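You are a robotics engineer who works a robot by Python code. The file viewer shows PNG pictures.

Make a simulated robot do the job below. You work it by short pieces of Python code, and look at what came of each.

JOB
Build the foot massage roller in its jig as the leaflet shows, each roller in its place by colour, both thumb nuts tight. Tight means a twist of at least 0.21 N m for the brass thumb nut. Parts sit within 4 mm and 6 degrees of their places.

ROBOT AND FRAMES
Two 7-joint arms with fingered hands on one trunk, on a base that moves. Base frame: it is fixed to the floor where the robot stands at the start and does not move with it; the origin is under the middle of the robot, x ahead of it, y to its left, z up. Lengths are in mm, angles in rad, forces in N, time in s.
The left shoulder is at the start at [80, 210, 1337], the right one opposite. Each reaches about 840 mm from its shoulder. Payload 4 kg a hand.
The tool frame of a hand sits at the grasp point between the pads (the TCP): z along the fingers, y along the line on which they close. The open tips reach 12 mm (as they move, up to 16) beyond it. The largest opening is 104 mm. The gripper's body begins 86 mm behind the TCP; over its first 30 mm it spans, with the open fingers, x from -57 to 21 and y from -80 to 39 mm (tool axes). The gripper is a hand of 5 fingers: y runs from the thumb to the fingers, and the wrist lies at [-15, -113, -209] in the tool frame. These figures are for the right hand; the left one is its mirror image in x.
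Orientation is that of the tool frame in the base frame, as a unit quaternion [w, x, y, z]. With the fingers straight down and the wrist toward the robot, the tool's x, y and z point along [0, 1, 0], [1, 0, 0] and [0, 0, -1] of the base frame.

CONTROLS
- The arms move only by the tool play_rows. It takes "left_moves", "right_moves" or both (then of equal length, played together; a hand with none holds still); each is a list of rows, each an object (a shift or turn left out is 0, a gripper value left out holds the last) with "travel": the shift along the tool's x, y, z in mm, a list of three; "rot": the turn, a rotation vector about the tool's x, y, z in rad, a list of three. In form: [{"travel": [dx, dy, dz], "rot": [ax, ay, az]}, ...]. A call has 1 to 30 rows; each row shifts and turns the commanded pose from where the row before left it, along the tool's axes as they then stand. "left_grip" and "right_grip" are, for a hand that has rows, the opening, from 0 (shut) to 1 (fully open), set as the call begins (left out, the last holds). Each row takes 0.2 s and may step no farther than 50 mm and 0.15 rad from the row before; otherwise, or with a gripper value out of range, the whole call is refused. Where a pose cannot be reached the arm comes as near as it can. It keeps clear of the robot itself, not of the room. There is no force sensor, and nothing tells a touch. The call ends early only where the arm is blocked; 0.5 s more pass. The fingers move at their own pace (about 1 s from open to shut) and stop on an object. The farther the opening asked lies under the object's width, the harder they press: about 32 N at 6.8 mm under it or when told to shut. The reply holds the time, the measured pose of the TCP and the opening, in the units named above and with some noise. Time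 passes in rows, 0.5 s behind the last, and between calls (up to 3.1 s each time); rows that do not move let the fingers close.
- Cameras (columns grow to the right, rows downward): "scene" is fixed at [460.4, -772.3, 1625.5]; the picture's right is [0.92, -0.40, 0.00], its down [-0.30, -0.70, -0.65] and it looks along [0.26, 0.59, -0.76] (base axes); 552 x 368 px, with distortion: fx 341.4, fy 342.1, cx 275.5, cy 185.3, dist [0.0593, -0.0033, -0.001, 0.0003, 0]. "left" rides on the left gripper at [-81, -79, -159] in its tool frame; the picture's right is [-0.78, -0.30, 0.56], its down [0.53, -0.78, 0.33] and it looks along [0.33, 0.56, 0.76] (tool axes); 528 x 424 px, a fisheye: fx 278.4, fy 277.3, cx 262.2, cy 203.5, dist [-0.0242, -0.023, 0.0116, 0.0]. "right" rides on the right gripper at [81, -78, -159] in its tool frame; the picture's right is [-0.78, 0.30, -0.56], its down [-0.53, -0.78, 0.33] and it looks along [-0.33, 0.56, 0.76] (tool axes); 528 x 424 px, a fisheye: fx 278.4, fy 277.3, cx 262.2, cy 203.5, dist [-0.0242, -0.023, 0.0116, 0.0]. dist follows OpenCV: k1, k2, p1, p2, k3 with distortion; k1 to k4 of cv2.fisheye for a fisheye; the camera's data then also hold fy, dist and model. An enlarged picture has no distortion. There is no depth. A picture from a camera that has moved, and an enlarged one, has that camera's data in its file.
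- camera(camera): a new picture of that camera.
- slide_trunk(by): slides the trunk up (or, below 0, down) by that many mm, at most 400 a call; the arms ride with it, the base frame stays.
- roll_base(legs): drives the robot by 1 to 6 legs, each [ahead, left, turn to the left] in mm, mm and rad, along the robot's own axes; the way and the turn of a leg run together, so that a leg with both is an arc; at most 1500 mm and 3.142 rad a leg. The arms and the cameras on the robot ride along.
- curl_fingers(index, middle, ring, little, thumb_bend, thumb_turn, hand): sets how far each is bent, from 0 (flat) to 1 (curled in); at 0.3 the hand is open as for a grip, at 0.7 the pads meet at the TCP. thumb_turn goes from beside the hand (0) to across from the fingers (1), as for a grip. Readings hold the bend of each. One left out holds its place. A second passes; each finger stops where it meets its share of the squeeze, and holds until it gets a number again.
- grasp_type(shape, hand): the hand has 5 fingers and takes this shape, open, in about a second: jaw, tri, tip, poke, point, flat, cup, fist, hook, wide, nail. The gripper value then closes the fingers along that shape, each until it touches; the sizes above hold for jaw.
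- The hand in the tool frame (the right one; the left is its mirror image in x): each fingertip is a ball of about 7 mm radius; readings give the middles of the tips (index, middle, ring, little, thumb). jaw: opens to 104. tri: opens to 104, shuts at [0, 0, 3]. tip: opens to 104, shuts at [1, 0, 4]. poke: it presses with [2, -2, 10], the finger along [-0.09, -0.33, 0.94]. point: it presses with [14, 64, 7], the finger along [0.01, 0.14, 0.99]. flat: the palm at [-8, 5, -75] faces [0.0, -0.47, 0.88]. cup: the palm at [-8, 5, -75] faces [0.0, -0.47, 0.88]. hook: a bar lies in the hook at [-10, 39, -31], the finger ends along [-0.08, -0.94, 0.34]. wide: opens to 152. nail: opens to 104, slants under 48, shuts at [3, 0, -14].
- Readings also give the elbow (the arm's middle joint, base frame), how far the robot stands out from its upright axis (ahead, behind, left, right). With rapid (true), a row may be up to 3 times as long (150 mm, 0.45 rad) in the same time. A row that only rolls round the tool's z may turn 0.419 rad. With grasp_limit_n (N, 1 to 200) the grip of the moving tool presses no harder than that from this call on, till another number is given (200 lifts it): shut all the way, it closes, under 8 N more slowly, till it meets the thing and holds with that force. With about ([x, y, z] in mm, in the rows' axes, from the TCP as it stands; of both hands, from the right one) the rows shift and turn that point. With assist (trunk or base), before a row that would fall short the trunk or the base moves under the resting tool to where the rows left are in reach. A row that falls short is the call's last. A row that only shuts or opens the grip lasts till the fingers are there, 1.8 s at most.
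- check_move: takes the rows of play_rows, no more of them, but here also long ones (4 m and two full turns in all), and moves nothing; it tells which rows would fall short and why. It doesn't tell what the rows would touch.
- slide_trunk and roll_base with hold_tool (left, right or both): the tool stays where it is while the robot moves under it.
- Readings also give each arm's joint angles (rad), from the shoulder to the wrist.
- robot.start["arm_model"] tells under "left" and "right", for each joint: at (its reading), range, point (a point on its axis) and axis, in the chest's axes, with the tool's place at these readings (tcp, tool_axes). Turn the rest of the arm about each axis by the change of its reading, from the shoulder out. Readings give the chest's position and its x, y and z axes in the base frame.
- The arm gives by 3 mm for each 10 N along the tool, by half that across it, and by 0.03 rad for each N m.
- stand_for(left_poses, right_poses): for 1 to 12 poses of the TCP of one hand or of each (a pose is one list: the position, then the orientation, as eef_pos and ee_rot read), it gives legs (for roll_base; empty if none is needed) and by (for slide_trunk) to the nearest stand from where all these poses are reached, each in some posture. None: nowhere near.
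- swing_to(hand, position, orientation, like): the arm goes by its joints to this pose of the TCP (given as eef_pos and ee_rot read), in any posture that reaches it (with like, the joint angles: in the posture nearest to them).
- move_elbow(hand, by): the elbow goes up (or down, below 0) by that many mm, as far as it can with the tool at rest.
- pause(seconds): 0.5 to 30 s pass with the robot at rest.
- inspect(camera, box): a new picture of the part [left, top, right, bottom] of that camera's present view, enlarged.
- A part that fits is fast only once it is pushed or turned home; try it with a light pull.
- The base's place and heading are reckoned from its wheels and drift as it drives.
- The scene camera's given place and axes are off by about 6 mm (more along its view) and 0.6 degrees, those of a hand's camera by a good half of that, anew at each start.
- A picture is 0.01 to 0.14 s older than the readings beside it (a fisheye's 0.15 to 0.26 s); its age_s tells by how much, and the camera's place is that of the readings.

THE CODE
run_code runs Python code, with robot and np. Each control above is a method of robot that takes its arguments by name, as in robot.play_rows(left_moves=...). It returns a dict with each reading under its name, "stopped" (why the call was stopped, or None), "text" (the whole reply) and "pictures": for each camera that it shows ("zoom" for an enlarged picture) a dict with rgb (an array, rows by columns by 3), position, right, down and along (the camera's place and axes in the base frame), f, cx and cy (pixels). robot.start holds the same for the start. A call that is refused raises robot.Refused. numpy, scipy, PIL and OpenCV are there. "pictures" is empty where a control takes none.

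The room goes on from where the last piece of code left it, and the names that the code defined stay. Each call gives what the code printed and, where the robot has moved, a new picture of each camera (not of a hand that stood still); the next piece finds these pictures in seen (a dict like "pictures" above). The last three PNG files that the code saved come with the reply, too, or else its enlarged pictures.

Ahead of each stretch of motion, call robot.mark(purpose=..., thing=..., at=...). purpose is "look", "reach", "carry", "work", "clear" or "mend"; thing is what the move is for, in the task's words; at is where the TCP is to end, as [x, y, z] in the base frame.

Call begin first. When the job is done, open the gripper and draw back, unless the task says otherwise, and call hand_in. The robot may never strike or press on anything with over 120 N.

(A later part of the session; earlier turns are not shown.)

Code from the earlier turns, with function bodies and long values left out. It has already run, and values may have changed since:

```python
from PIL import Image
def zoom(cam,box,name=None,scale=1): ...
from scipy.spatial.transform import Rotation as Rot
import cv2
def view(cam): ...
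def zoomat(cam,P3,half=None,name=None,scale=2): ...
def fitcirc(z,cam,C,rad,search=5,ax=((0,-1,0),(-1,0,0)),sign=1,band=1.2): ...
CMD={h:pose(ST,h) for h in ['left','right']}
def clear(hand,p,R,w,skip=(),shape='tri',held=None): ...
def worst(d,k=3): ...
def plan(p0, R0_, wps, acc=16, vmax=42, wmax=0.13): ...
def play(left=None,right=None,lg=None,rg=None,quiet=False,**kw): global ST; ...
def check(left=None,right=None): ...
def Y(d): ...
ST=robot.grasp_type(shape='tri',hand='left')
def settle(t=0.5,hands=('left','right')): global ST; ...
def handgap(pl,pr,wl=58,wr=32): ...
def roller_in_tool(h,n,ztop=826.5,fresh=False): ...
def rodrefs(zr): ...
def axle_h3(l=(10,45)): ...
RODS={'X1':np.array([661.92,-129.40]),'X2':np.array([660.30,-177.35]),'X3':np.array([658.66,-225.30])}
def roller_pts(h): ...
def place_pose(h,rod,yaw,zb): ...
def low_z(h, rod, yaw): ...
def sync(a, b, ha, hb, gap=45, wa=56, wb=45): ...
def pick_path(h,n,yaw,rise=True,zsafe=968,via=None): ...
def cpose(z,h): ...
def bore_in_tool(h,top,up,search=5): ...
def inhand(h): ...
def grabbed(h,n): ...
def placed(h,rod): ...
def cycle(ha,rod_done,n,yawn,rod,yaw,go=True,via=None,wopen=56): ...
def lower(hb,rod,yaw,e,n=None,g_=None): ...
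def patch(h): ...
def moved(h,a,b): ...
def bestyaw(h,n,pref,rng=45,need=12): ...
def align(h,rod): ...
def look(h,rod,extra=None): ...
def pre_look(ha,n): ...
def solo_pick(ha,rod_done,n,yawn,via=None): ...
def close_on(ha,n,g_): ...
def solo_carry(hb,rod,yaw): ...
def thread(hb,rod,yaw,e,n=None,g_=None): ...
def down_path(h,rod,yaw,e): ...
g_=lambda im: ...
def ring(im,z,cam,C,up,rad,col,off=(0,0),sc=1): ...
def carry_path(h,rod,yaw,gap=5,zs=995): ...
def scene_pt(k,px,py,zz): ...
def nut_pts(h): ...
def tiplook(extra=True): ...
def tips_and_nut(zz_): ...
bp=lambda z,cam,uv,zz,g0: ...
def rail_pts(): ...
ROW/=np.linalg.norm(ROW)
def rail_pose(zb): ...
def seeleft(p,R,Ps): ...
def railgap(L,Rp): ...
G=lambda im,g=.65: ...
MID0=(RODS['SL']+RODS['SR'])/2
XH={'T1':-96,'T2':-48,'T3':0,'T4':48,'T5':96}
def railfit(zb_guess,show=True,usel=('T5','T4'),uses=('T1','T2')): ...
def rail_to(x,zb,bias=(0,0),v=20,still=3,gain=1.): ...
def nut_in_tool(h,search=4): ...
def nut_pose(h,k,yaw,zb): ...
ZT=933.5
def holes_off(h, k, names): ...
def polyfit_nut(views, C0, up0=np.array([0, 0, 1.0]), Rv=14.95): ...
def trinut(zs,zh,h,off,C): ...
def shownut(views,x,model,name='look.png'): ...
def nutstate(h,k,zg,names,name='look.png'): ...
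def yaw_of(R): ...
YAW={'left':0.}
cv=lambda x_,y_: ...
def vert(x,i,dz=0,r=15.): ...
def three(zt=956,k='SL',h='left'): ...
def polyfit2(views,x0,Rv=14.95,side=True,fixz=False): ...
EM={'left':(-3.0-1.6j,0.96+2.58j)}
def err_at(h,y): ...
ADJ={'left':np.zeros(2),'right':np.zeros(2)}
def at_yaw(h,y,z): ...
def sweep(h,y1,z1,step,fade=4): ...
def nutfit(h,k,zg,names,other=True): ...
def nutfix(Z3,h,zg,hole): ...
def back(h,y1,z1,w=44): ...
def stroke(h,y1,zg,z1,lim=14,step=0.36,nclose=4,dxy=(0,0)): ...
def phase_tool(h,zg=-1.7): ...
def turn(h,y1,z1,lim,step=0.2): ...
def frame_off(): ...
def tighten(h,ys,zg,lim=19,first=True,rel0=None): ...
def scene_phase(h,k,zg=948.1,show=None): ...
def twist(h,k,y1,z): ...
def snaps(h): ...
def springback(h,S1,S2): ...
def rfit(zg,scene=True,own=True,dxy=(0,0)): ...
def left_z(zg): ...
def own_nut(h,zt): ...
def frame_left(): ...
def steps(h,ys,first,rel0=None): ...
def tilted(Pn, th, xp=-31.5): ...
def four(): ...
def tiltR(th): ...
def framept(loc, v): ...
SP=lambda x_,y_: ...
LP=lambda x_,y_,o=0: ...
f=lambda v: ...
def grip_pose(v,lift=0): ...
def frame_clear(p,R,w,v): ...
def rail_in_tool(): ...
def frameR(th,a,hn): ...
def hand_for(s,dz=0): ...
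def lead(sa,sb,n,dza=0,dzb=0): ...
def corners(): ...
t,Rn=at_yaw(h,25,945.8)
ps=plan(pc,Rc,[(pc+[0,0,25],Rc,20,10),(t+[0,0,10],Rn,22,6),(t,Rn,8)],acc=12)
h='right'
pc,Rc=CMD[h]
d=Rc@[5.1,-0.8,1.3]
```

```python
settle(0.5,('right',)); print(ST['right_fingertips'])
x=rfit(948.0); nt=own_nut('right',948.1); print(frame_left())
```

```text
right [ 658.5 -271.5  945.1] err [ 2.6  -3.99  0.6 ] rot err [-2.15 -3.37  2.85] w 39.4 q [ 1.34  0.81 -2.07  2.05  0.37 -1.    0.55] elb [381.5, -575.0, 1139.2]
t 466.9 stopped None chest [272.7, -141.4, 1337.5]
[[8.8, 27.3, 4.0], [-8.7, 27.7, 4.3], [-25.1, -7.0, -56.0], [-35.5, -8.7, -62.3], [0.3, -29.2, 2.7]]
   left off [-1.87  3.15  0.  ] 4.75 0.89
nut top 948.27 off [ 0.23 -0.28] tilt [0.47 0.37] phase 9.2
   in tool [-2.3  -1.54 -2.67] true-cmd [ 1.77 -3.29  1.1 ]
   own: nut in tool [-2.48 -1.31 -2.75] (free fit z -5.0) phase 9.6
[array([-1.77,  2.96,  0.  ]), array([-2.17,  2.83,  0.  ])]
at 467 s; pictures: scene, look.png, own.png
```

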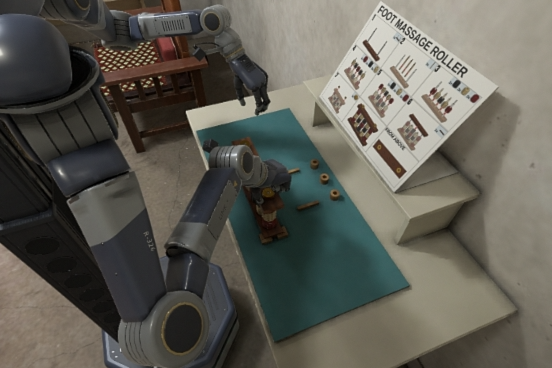

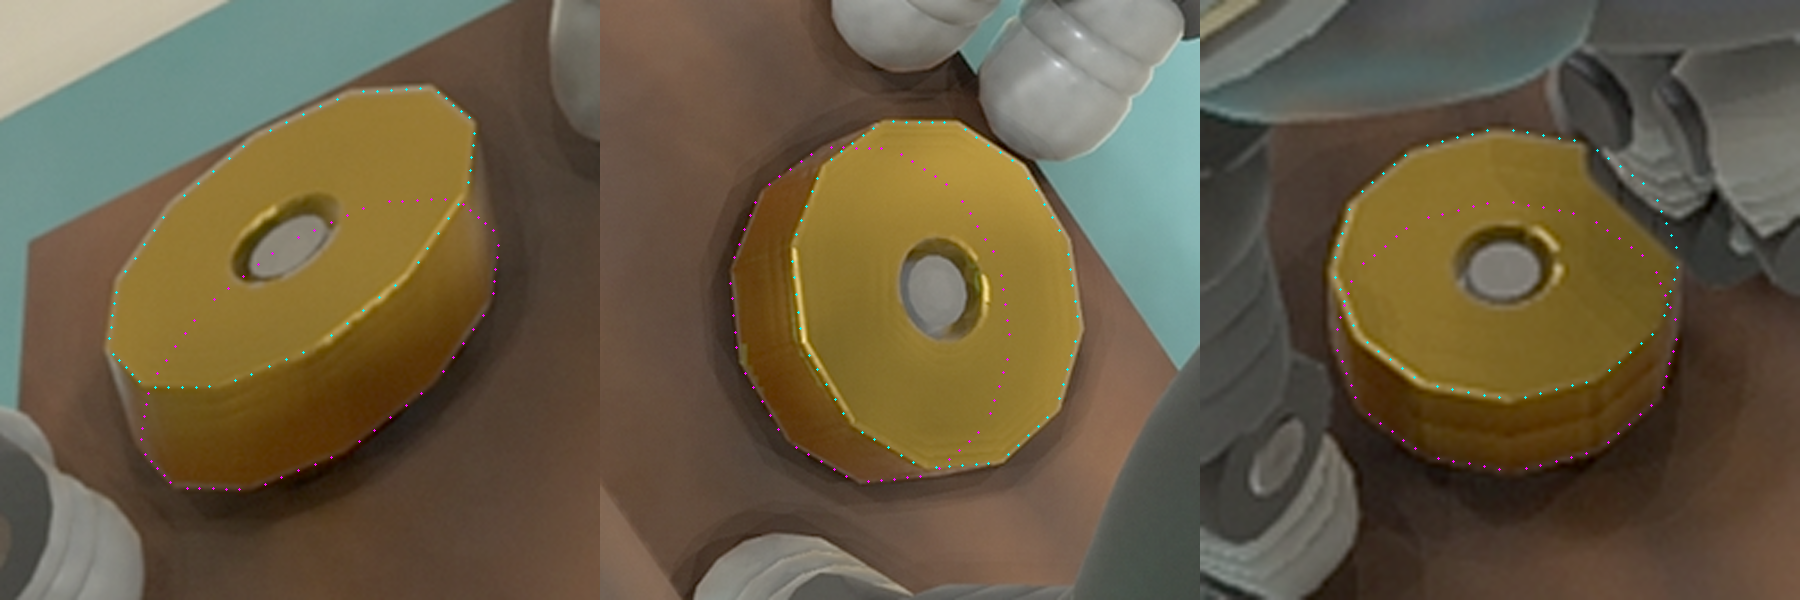

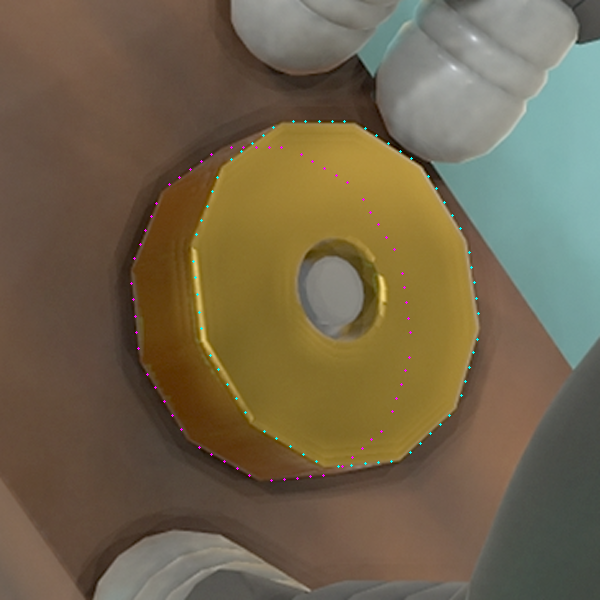

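```python
h='right'; pc,Rc=CMD[h]; pg=pc+Rc@[-0.9,0,0]
EM[h]=(1.8-3.5j,0j); NC=np.array([-1.8,-1.5,0]); ADJ[h]=np.zeros(2); ADJ[h]=(pg-at_yaw(h,25,pg[2])[0])[:2]; print(ADJ[h])
robot.mark(purpose='work',thing='brass thumb nut',at=[float(a) for a in pg])
play(right=[(pg,Rc)]*4,rg=12,grasp_limit_n=200); print(ST['right_fingertips'])
def state_r():
    x=rfit(948.1); fl=frame_left(); print('   frame',fl[0][:2]-[-1.8,3.0]); z=view('right'); p,R=cpose(z,'right'); print('   camera rot err',Rot.from_matrix(R@CMD['right'][1].T).as_rotvec()*1000); return x,fl[0][:2]-[-1.8,3.0]
x,fo=state_r(); ft=np.array(ST['right_fingertips'])
def twist_r(y1):
    ps=sweep('right',y1,CMD['right'][0][2],0.1); robot.mark(purpose='work',thing='brass thumb nut',at=[float(a) for a in ps[-1][0]])
    play(right=ps+[ps[-1]]*2); YAW['right']=y1; print(ST['right_fingertips']); return state_r()
if np.abs(fo).max()<2 and ft[0,1]>12 and ft[1,1]>12 and ft[4,1]<-15: x,fo=twist_r(13)
```

```text
[ 0.56 -0.64]
right [ 658.8 -273.   945.3] err [ 2.52 -4.68  0.8 ] rot err [-2.15 -3.37  2.85] w 19.1 q [ 1.34  0.81 -2.06  2.04  0.38 -1.    0.54] elb [381.5, -575.0, 1139.2]
t 468.2 stopped None chest [271.9, -140.8, 1335.7]
[[8.5, 15.8, 4.8], [-10.1, 17.8, 3.8], [-25.0, -7.5, -61.7], [-35.7, -8.2, -68.1], [0.9, -17.2, 3.0]]
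   left off [-1.58  3.31  0.  ] 4.75 0.89
nut top 948.07 off [ 0.43 -0.41] tilt [0.25 0.19] phase 8.8
   in tool [-2.22 -1.15 -2.13] true-cmd [ 1.27 -2.84  1.44]
   frame [0.31 0.15]
   camera rot err [-2.43 -4.14  4.25]
right [ 657.6 -271.1  945. ] err [ 0.86 -2.6   0.5 ] rot err [ 3.13 -2.49  8.48] w 18.2 q [ 1.38  0.69 -2.09  2.06  0.18 -1.15  0.72] elb [368.8, -550.8, 1110.6]
t 469.9 stopped None chest [271.6, -140.3, 1335.7]
[[8.5, 15.8, 4.8], [-9.0, 18.4, 4.2], [-25.3, -4.4, -66.1], [-37.0, -6.0, -71.0], [-3.0, -17.4, 2.2]]
   left off [-0.82  1.97  0.  ] 4.78 0.85
nut top 948.15 off [ 0.57 -0.46] tilt [-0.42 -0.34] phase 6.9
   in tool [-3.35 -1.13 -3.38] true-cmd [ 1.18 -1.68  0.28]
   frame [ 1.06 -1.22]
   camera rot err [ 2.26 -3.3  11.06]
at 470 s; pictures: scene, right, look.png
```

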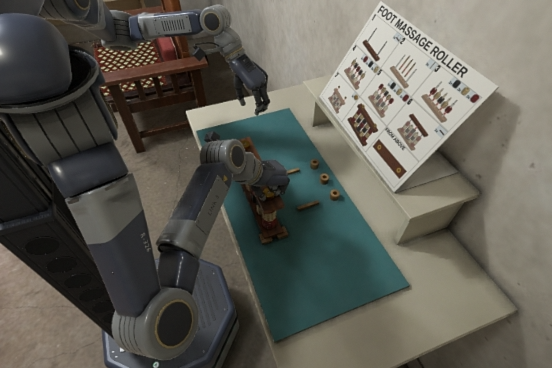

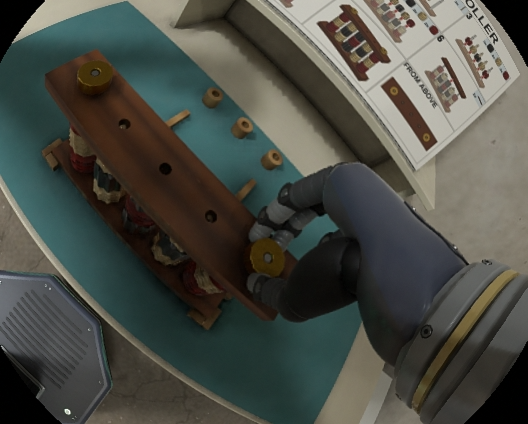

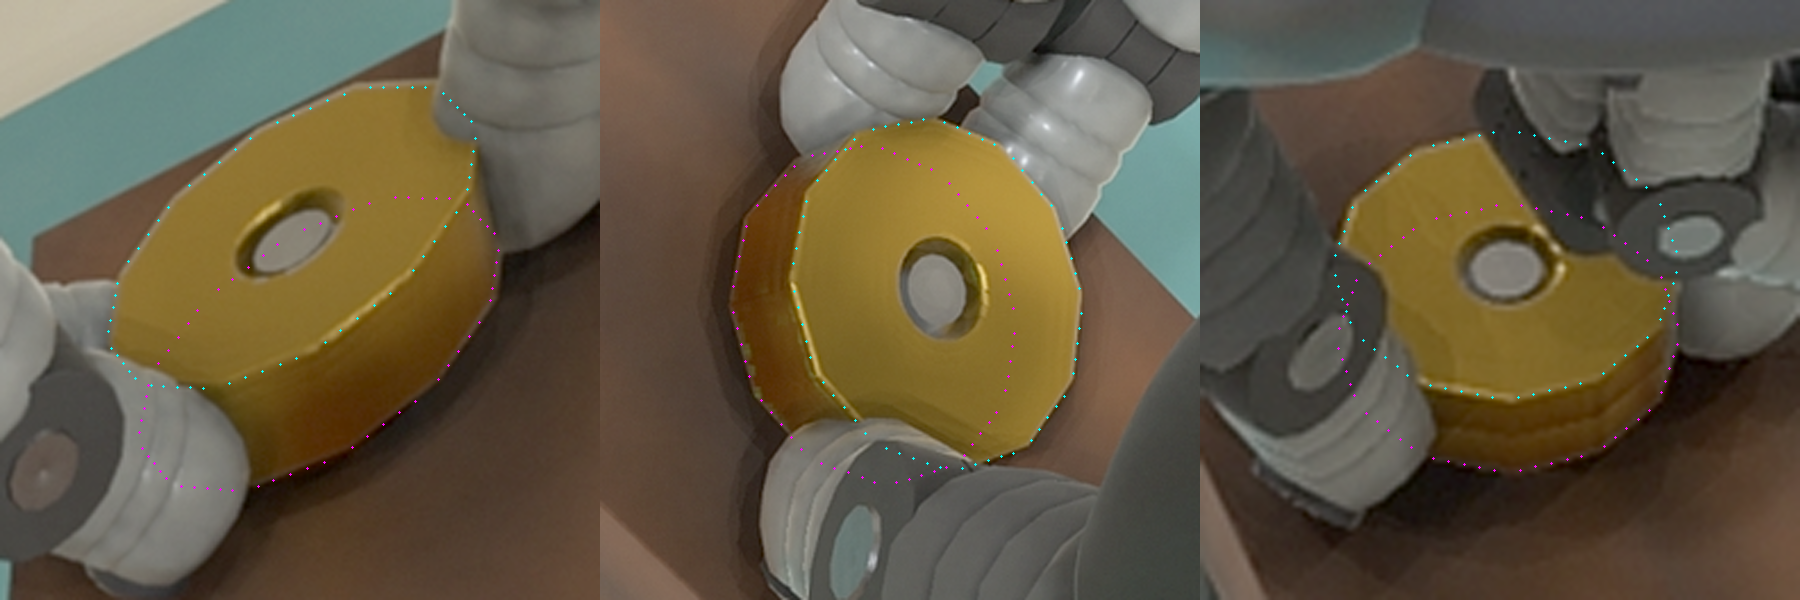

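```python
x,fo=twist_r(3)
```

```text
right [ 657.6 -270.2  945. ] err [ 0.51 -1.49  0.5 ] rot err [-1.52  4.2  12.68] w 17.6 q [ 1.37  0.58 -2.09  2.06  0.03 -1.28  0.85] elb [364.7, -528.9, 1092.7]
t 471.2 stopped None chest [272.7, -139.7, 1338.4]
[[9.8, 14.7, 3.9], [-10.8, 18.4, 3.7], [-24.5, -3.6, -64.8], [-37.0, -6.0, -71.0], [-4.9, -17.1, 1.1]]
   left off [-0.07  1.82  0.  ] 4.77 0.89
nut top 948.20 off [ 0.6  -0.27] tilt [-0.49  0.68] phase 9.9
   in tool [-3.7  -0.89 -4.04] true-cmd [ 1.16 -1.06 -0.35]
   frame [ 1.8  -1.36]
   camera rot err [-2.21  2.63 15.04]
at 471 s; pictures: scene, right, look.png
```

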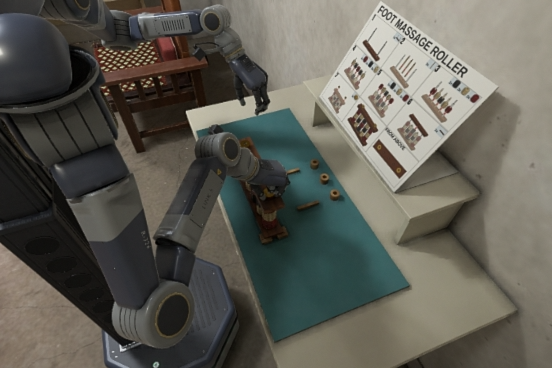

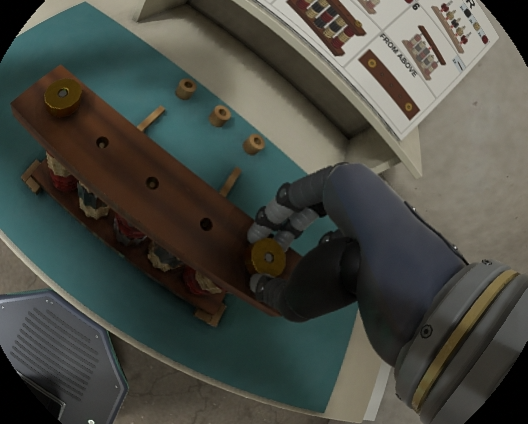

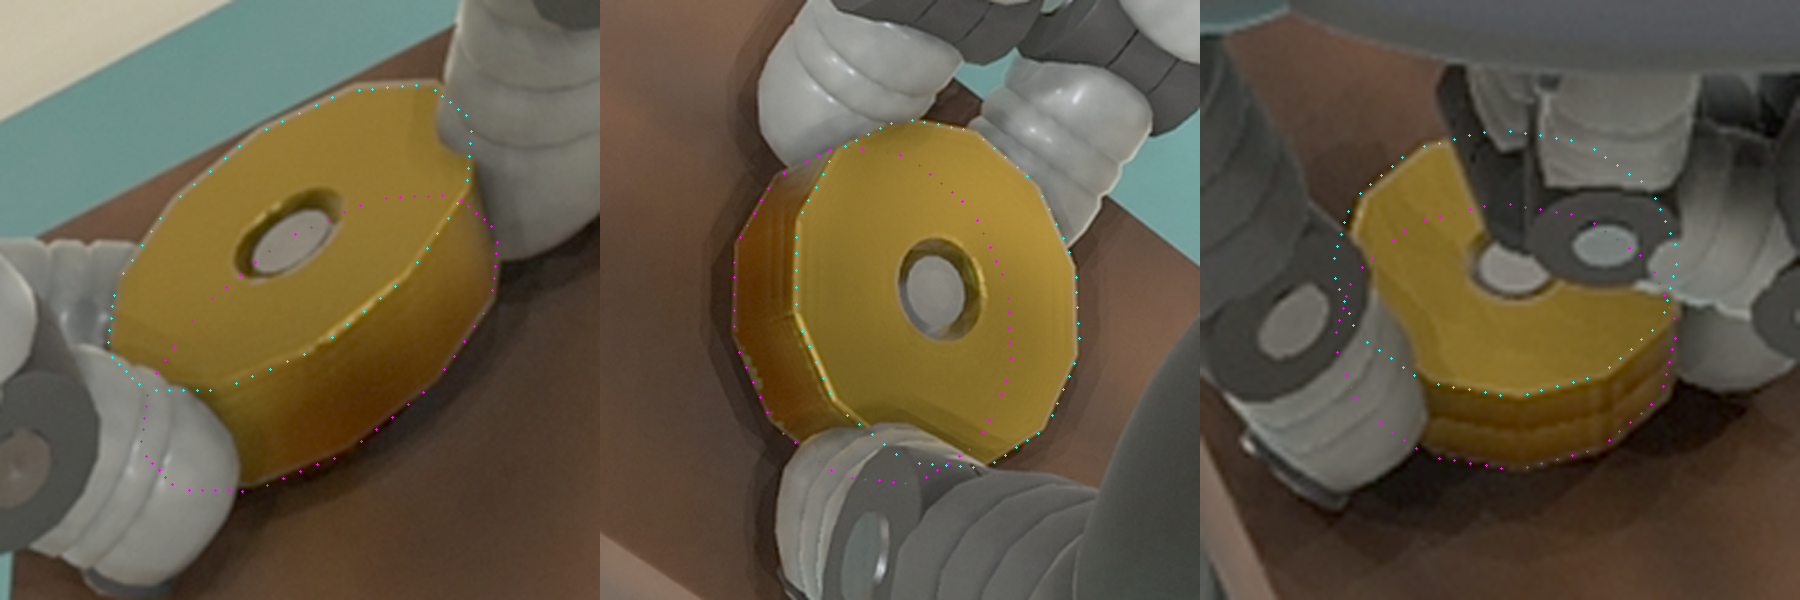

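```python
h='right'; S1=[view(h)]; pc,Rc=CMD[h]
robot.mark(purpose='clear',thing='brass thumb nut',at=[float(a) for a in pc+[0,0,2.2]])
play(right=[(pc+[0,0,2.2],Rc)]*4,rg=38); print(ST['right_fingertips']); S2=[view(h)]
springback(h,S1,S2); x,fo=state_r()
```

```text
right [ 659.3 -274.1  948.3] err [ 2.21 -5.39  1.6 ] rot err [-2.9   2.75 -1.45] w 39.9 q [ 1.37  0.58 -2.08  2.07  0.03 -1.3   0.84] elb [363.7, -525.0, 1091.4]
t 472.5 stopped None chest [274.3, -141.2, 1336.1]
[[9.1, 26.1, 4.3], [-8.2, 25.7, 3.8], [-24.6, -6.2, -58.1], [-36.6, -7.3, -65.4], [-1.2, -27.7, 1.5]]
234 points; turn mrad [ -4.36  -5.53 -13.2 ] shift [ 0.16 -2.83  1.75] median px 0.9119017325000698 -> 0.44 N m
   left off [-0.8   1.32  0.  ] 4.79 0.81
nut top 948.59 off [ 0.35 -0.45] tilt [-0.3  -1.26] phase 8.6
   in tool [-0.43 -2.31 -0.06] true-cmd [ 2.56 -4.43  1.82]
   frame [ 1.1  -1.88]
   camera rot err [-6.21  4.32  3.63]
at 472 s; pictures: scene, right, look.png
```

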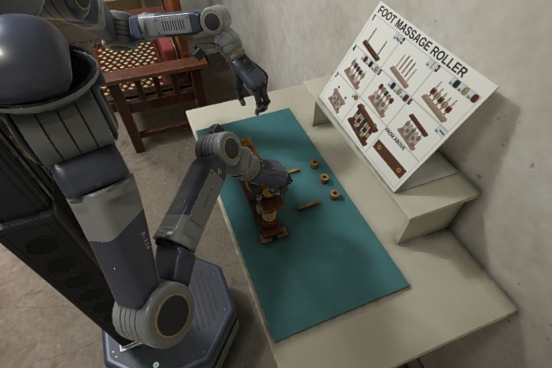

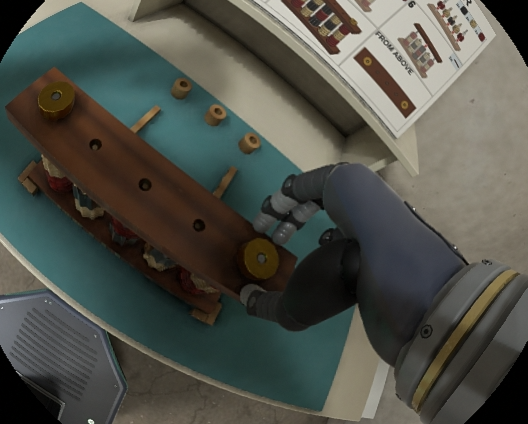

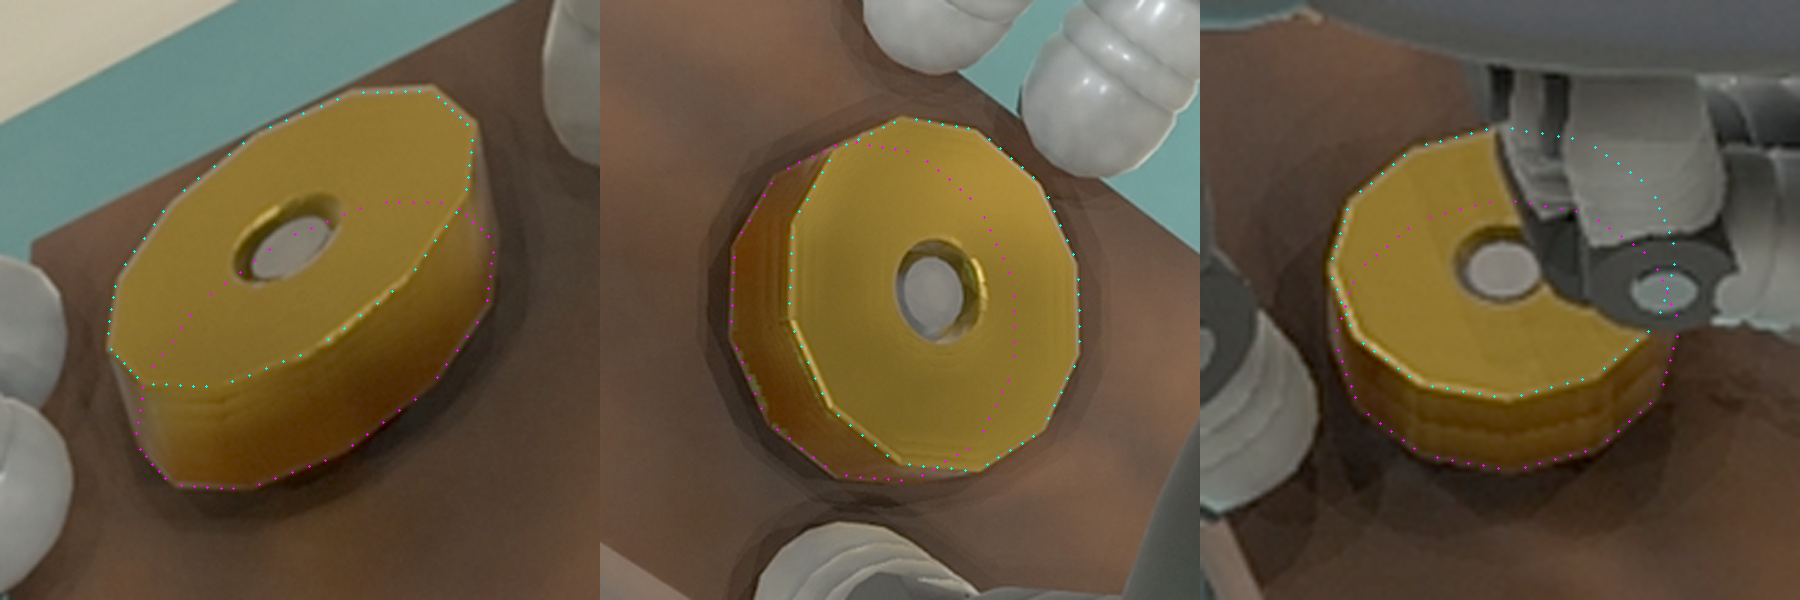

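```python
pr,Rr=CMD['right']; pl,Rl=CMD['left']
tr=np.array([695,-415,1030.]); tl=np.array([712,62,1035.])
pb=plan(pr,Rr,[(pr+[0,0,50],Rr,30,22),(tr,Y(45),40)],acc=12); pa=plan(pl,Rl,[(tl,Y(-55),25)],acc=10); check(left=pa,right=pb)
robot.mark(purpose='clear',thing='foot massage roller',at=[float(a) for a in tr])
play(left=pa,right=pb+[pb[-1]]*3,lg=70,rg=70)
view('scene');view('left');view('right')
zs=zoom('scene',[205,128,335,250],None)
Image.fromarray(cv2.resize(G(zs['rgb'],.75),None,fx=2.2,fy=2.2,interpolation=cv2.INTER_CUBIC)).save('final.png')
za=zoomat('scene',np.r_[MID0,ZT],60)
for n in ['T4','T3','T2']:
    C=np.r_[MID0,ZT]+XH[n]*ROW; a=fitcirc(za,'scene',C,4.8,6); print(n,a[0]-C,'%.2f %.2f'%a[1:3])
ims=[]
for k_ in ['SL','SR']:
    z=zoomat('scene',np.r_[RODS[k_],945],46); V=[(z,'scene',np.zeros(3))]; x,model=polyfit2(V,[np.r_[RODS[k_]+[dx,0],948,0,0] for dx in (-1,0,1)]); shownut(V,x,model,'ph.png'); ims.append(np.array(Image.open('ph.png'))); print(k_,x[:3]-np.r_[RODS[k_],0],'phase %.1f'%(np.degrees(x[5])%30))
Image.fromarray(np.hstack(ims)).save('ph.png')
```

```text
every row is in reach
left fingertips at the last pose, as now bent (base frame): [[719.0, 34.0, 1029.0], [733.0, 44.0, 1029.0], [725.0, 82.0, 1088.0], [734.0, 89.0, 1095.0], [692.0, 87.0, 1030.0]]
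right fingertips at the last pose, as now bent (base frame): [[709.0, -393.0, 1027.0], [722.0, -406.0, 1027.0], [710.0, -441.0, 1089.0], [718.0, -449.0, 1097.0], [678.0, -439.0, 1029.0]]
left [ 709.    60.2 1033.7] err [-3.  -1.8 -1.3] rot err [-2.51  1.31 -5.33] w 67.4 q [ 1.28  0.92 -1.44  1.84  1.28 -1.27 -0.53] elb [403.2, 302.0, 1153.5]
right [ 696.3 -417.5 1031.2] err [ 1.3 -2.5  1.2] rot err [ 0.    0.   -0.49] w 66.8 q [ 1.49  1.09 -1.58  1.84  1.41 -1.11 -0.52] elb [350.9, -620.2, 1198.0]
t 476.2 stopped None chest [272.8, -141.2, 1335.9]
T4 [-0.29 -0.53  0.  ] 4.77 0.82
T3 [-5.32 -4.87  0.  ] 4.83 0.28
T2 [-0.17 -0.52  0.  ] 4.79 0.92
SL [  3.57   8.63 939.07] phase 11.7
SR [  8.37  28.74 914.58] phase 3.5
at 476 s; pictures: scene, right, left, final.png, ph.png
```

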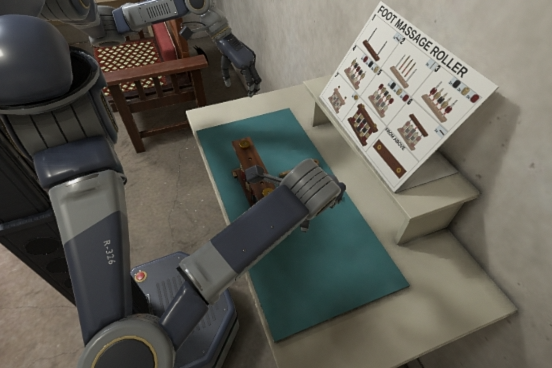

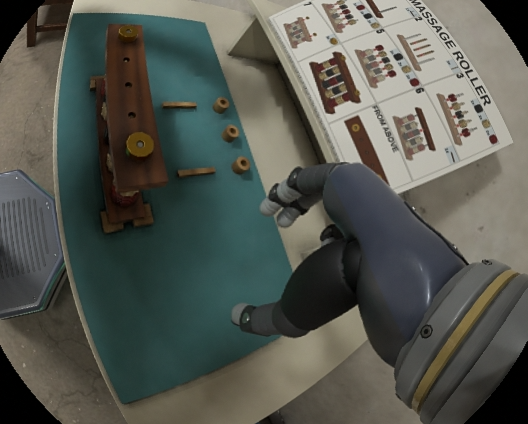

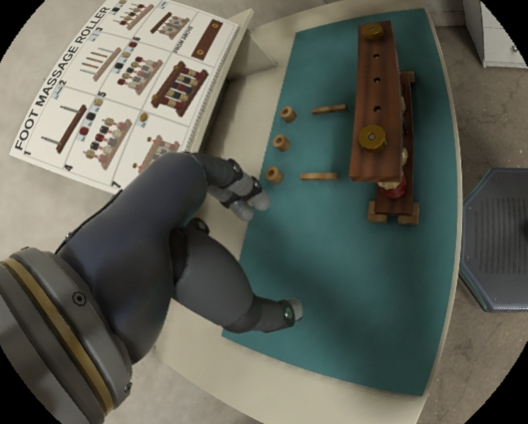

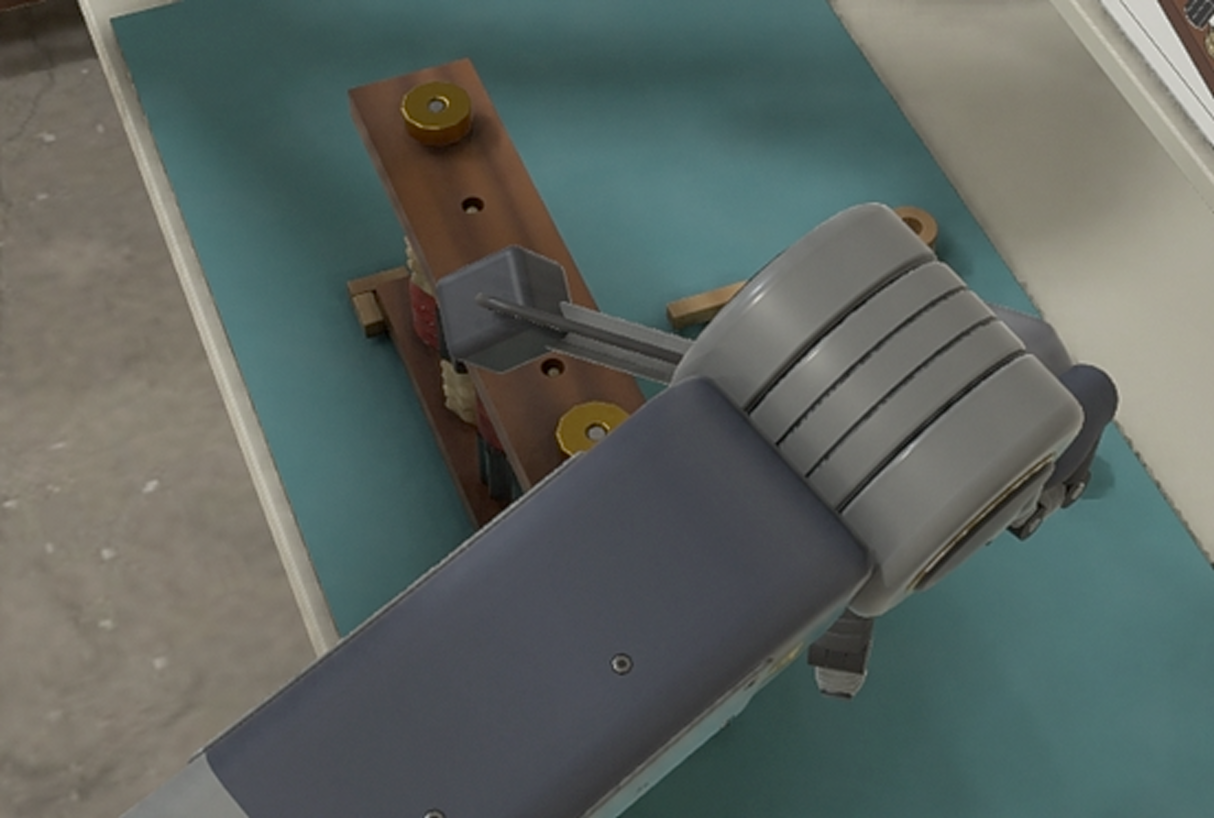

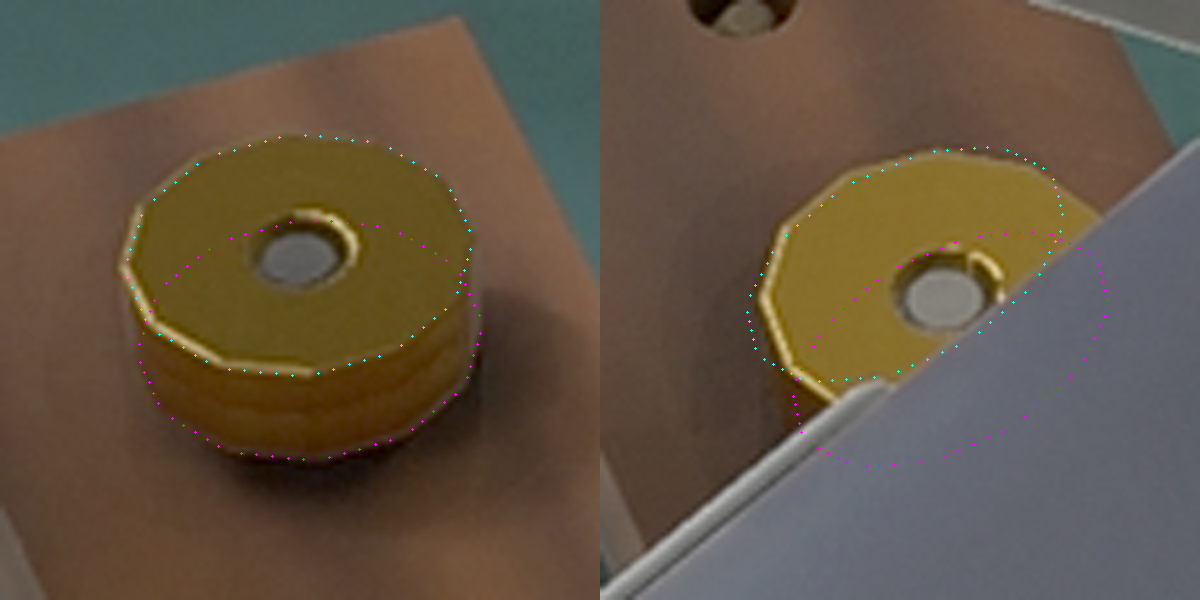

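```python
r = robot.camera(camera="scene")
print(r["text"][:1500])
from PIL import Image
Image.fromarray(r["pictures"]["scene"]["rgb"]).resize((1104,736), Image.LANCZOS).save("final_scene.png")
z = robot.inspect(camera="scene", box=[200,100,380,220])
Image.fromarray(z["pictures"]["zoom"]["rgb"]).save("final_zoom.png")
```

```text
taken
at 476 s; pictures: final_scene.png, final_zoom.png
```

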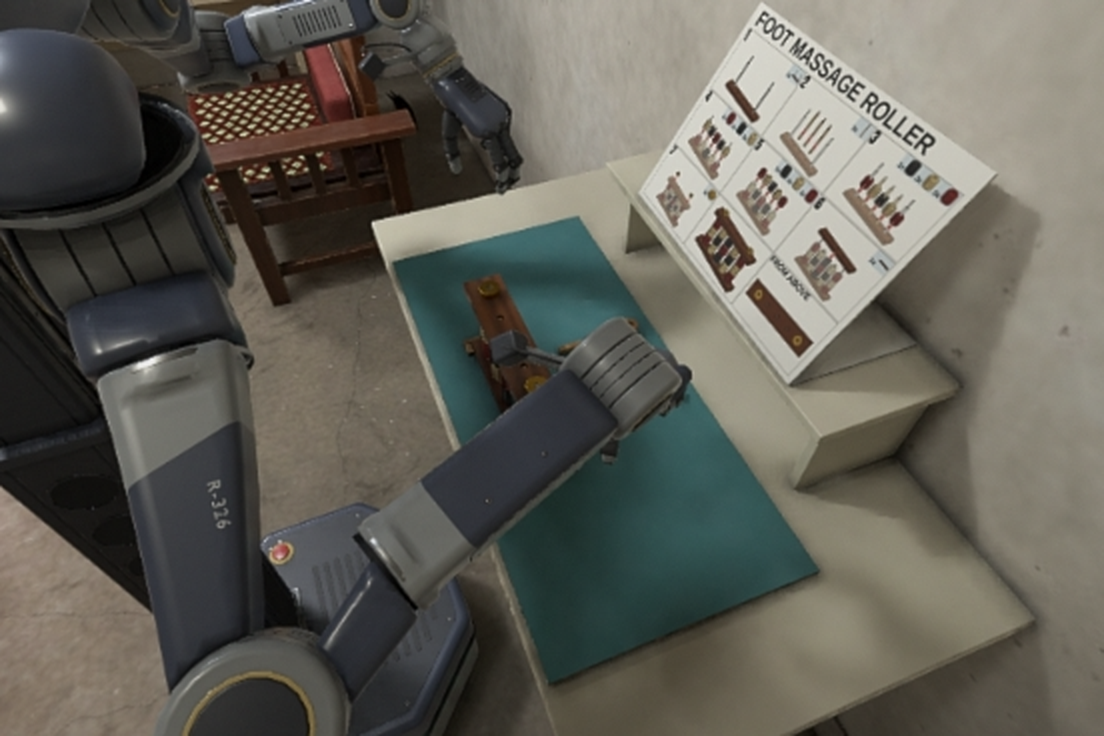

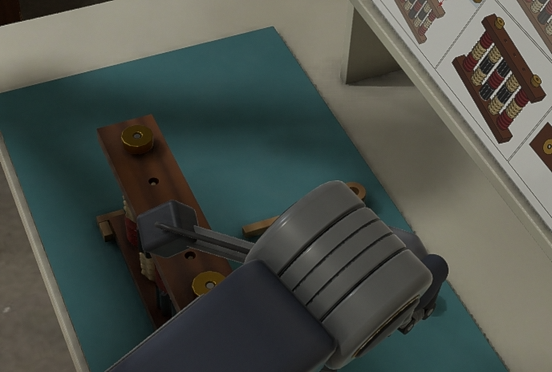

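Request:
hand_in()

```text
Handed in.
```

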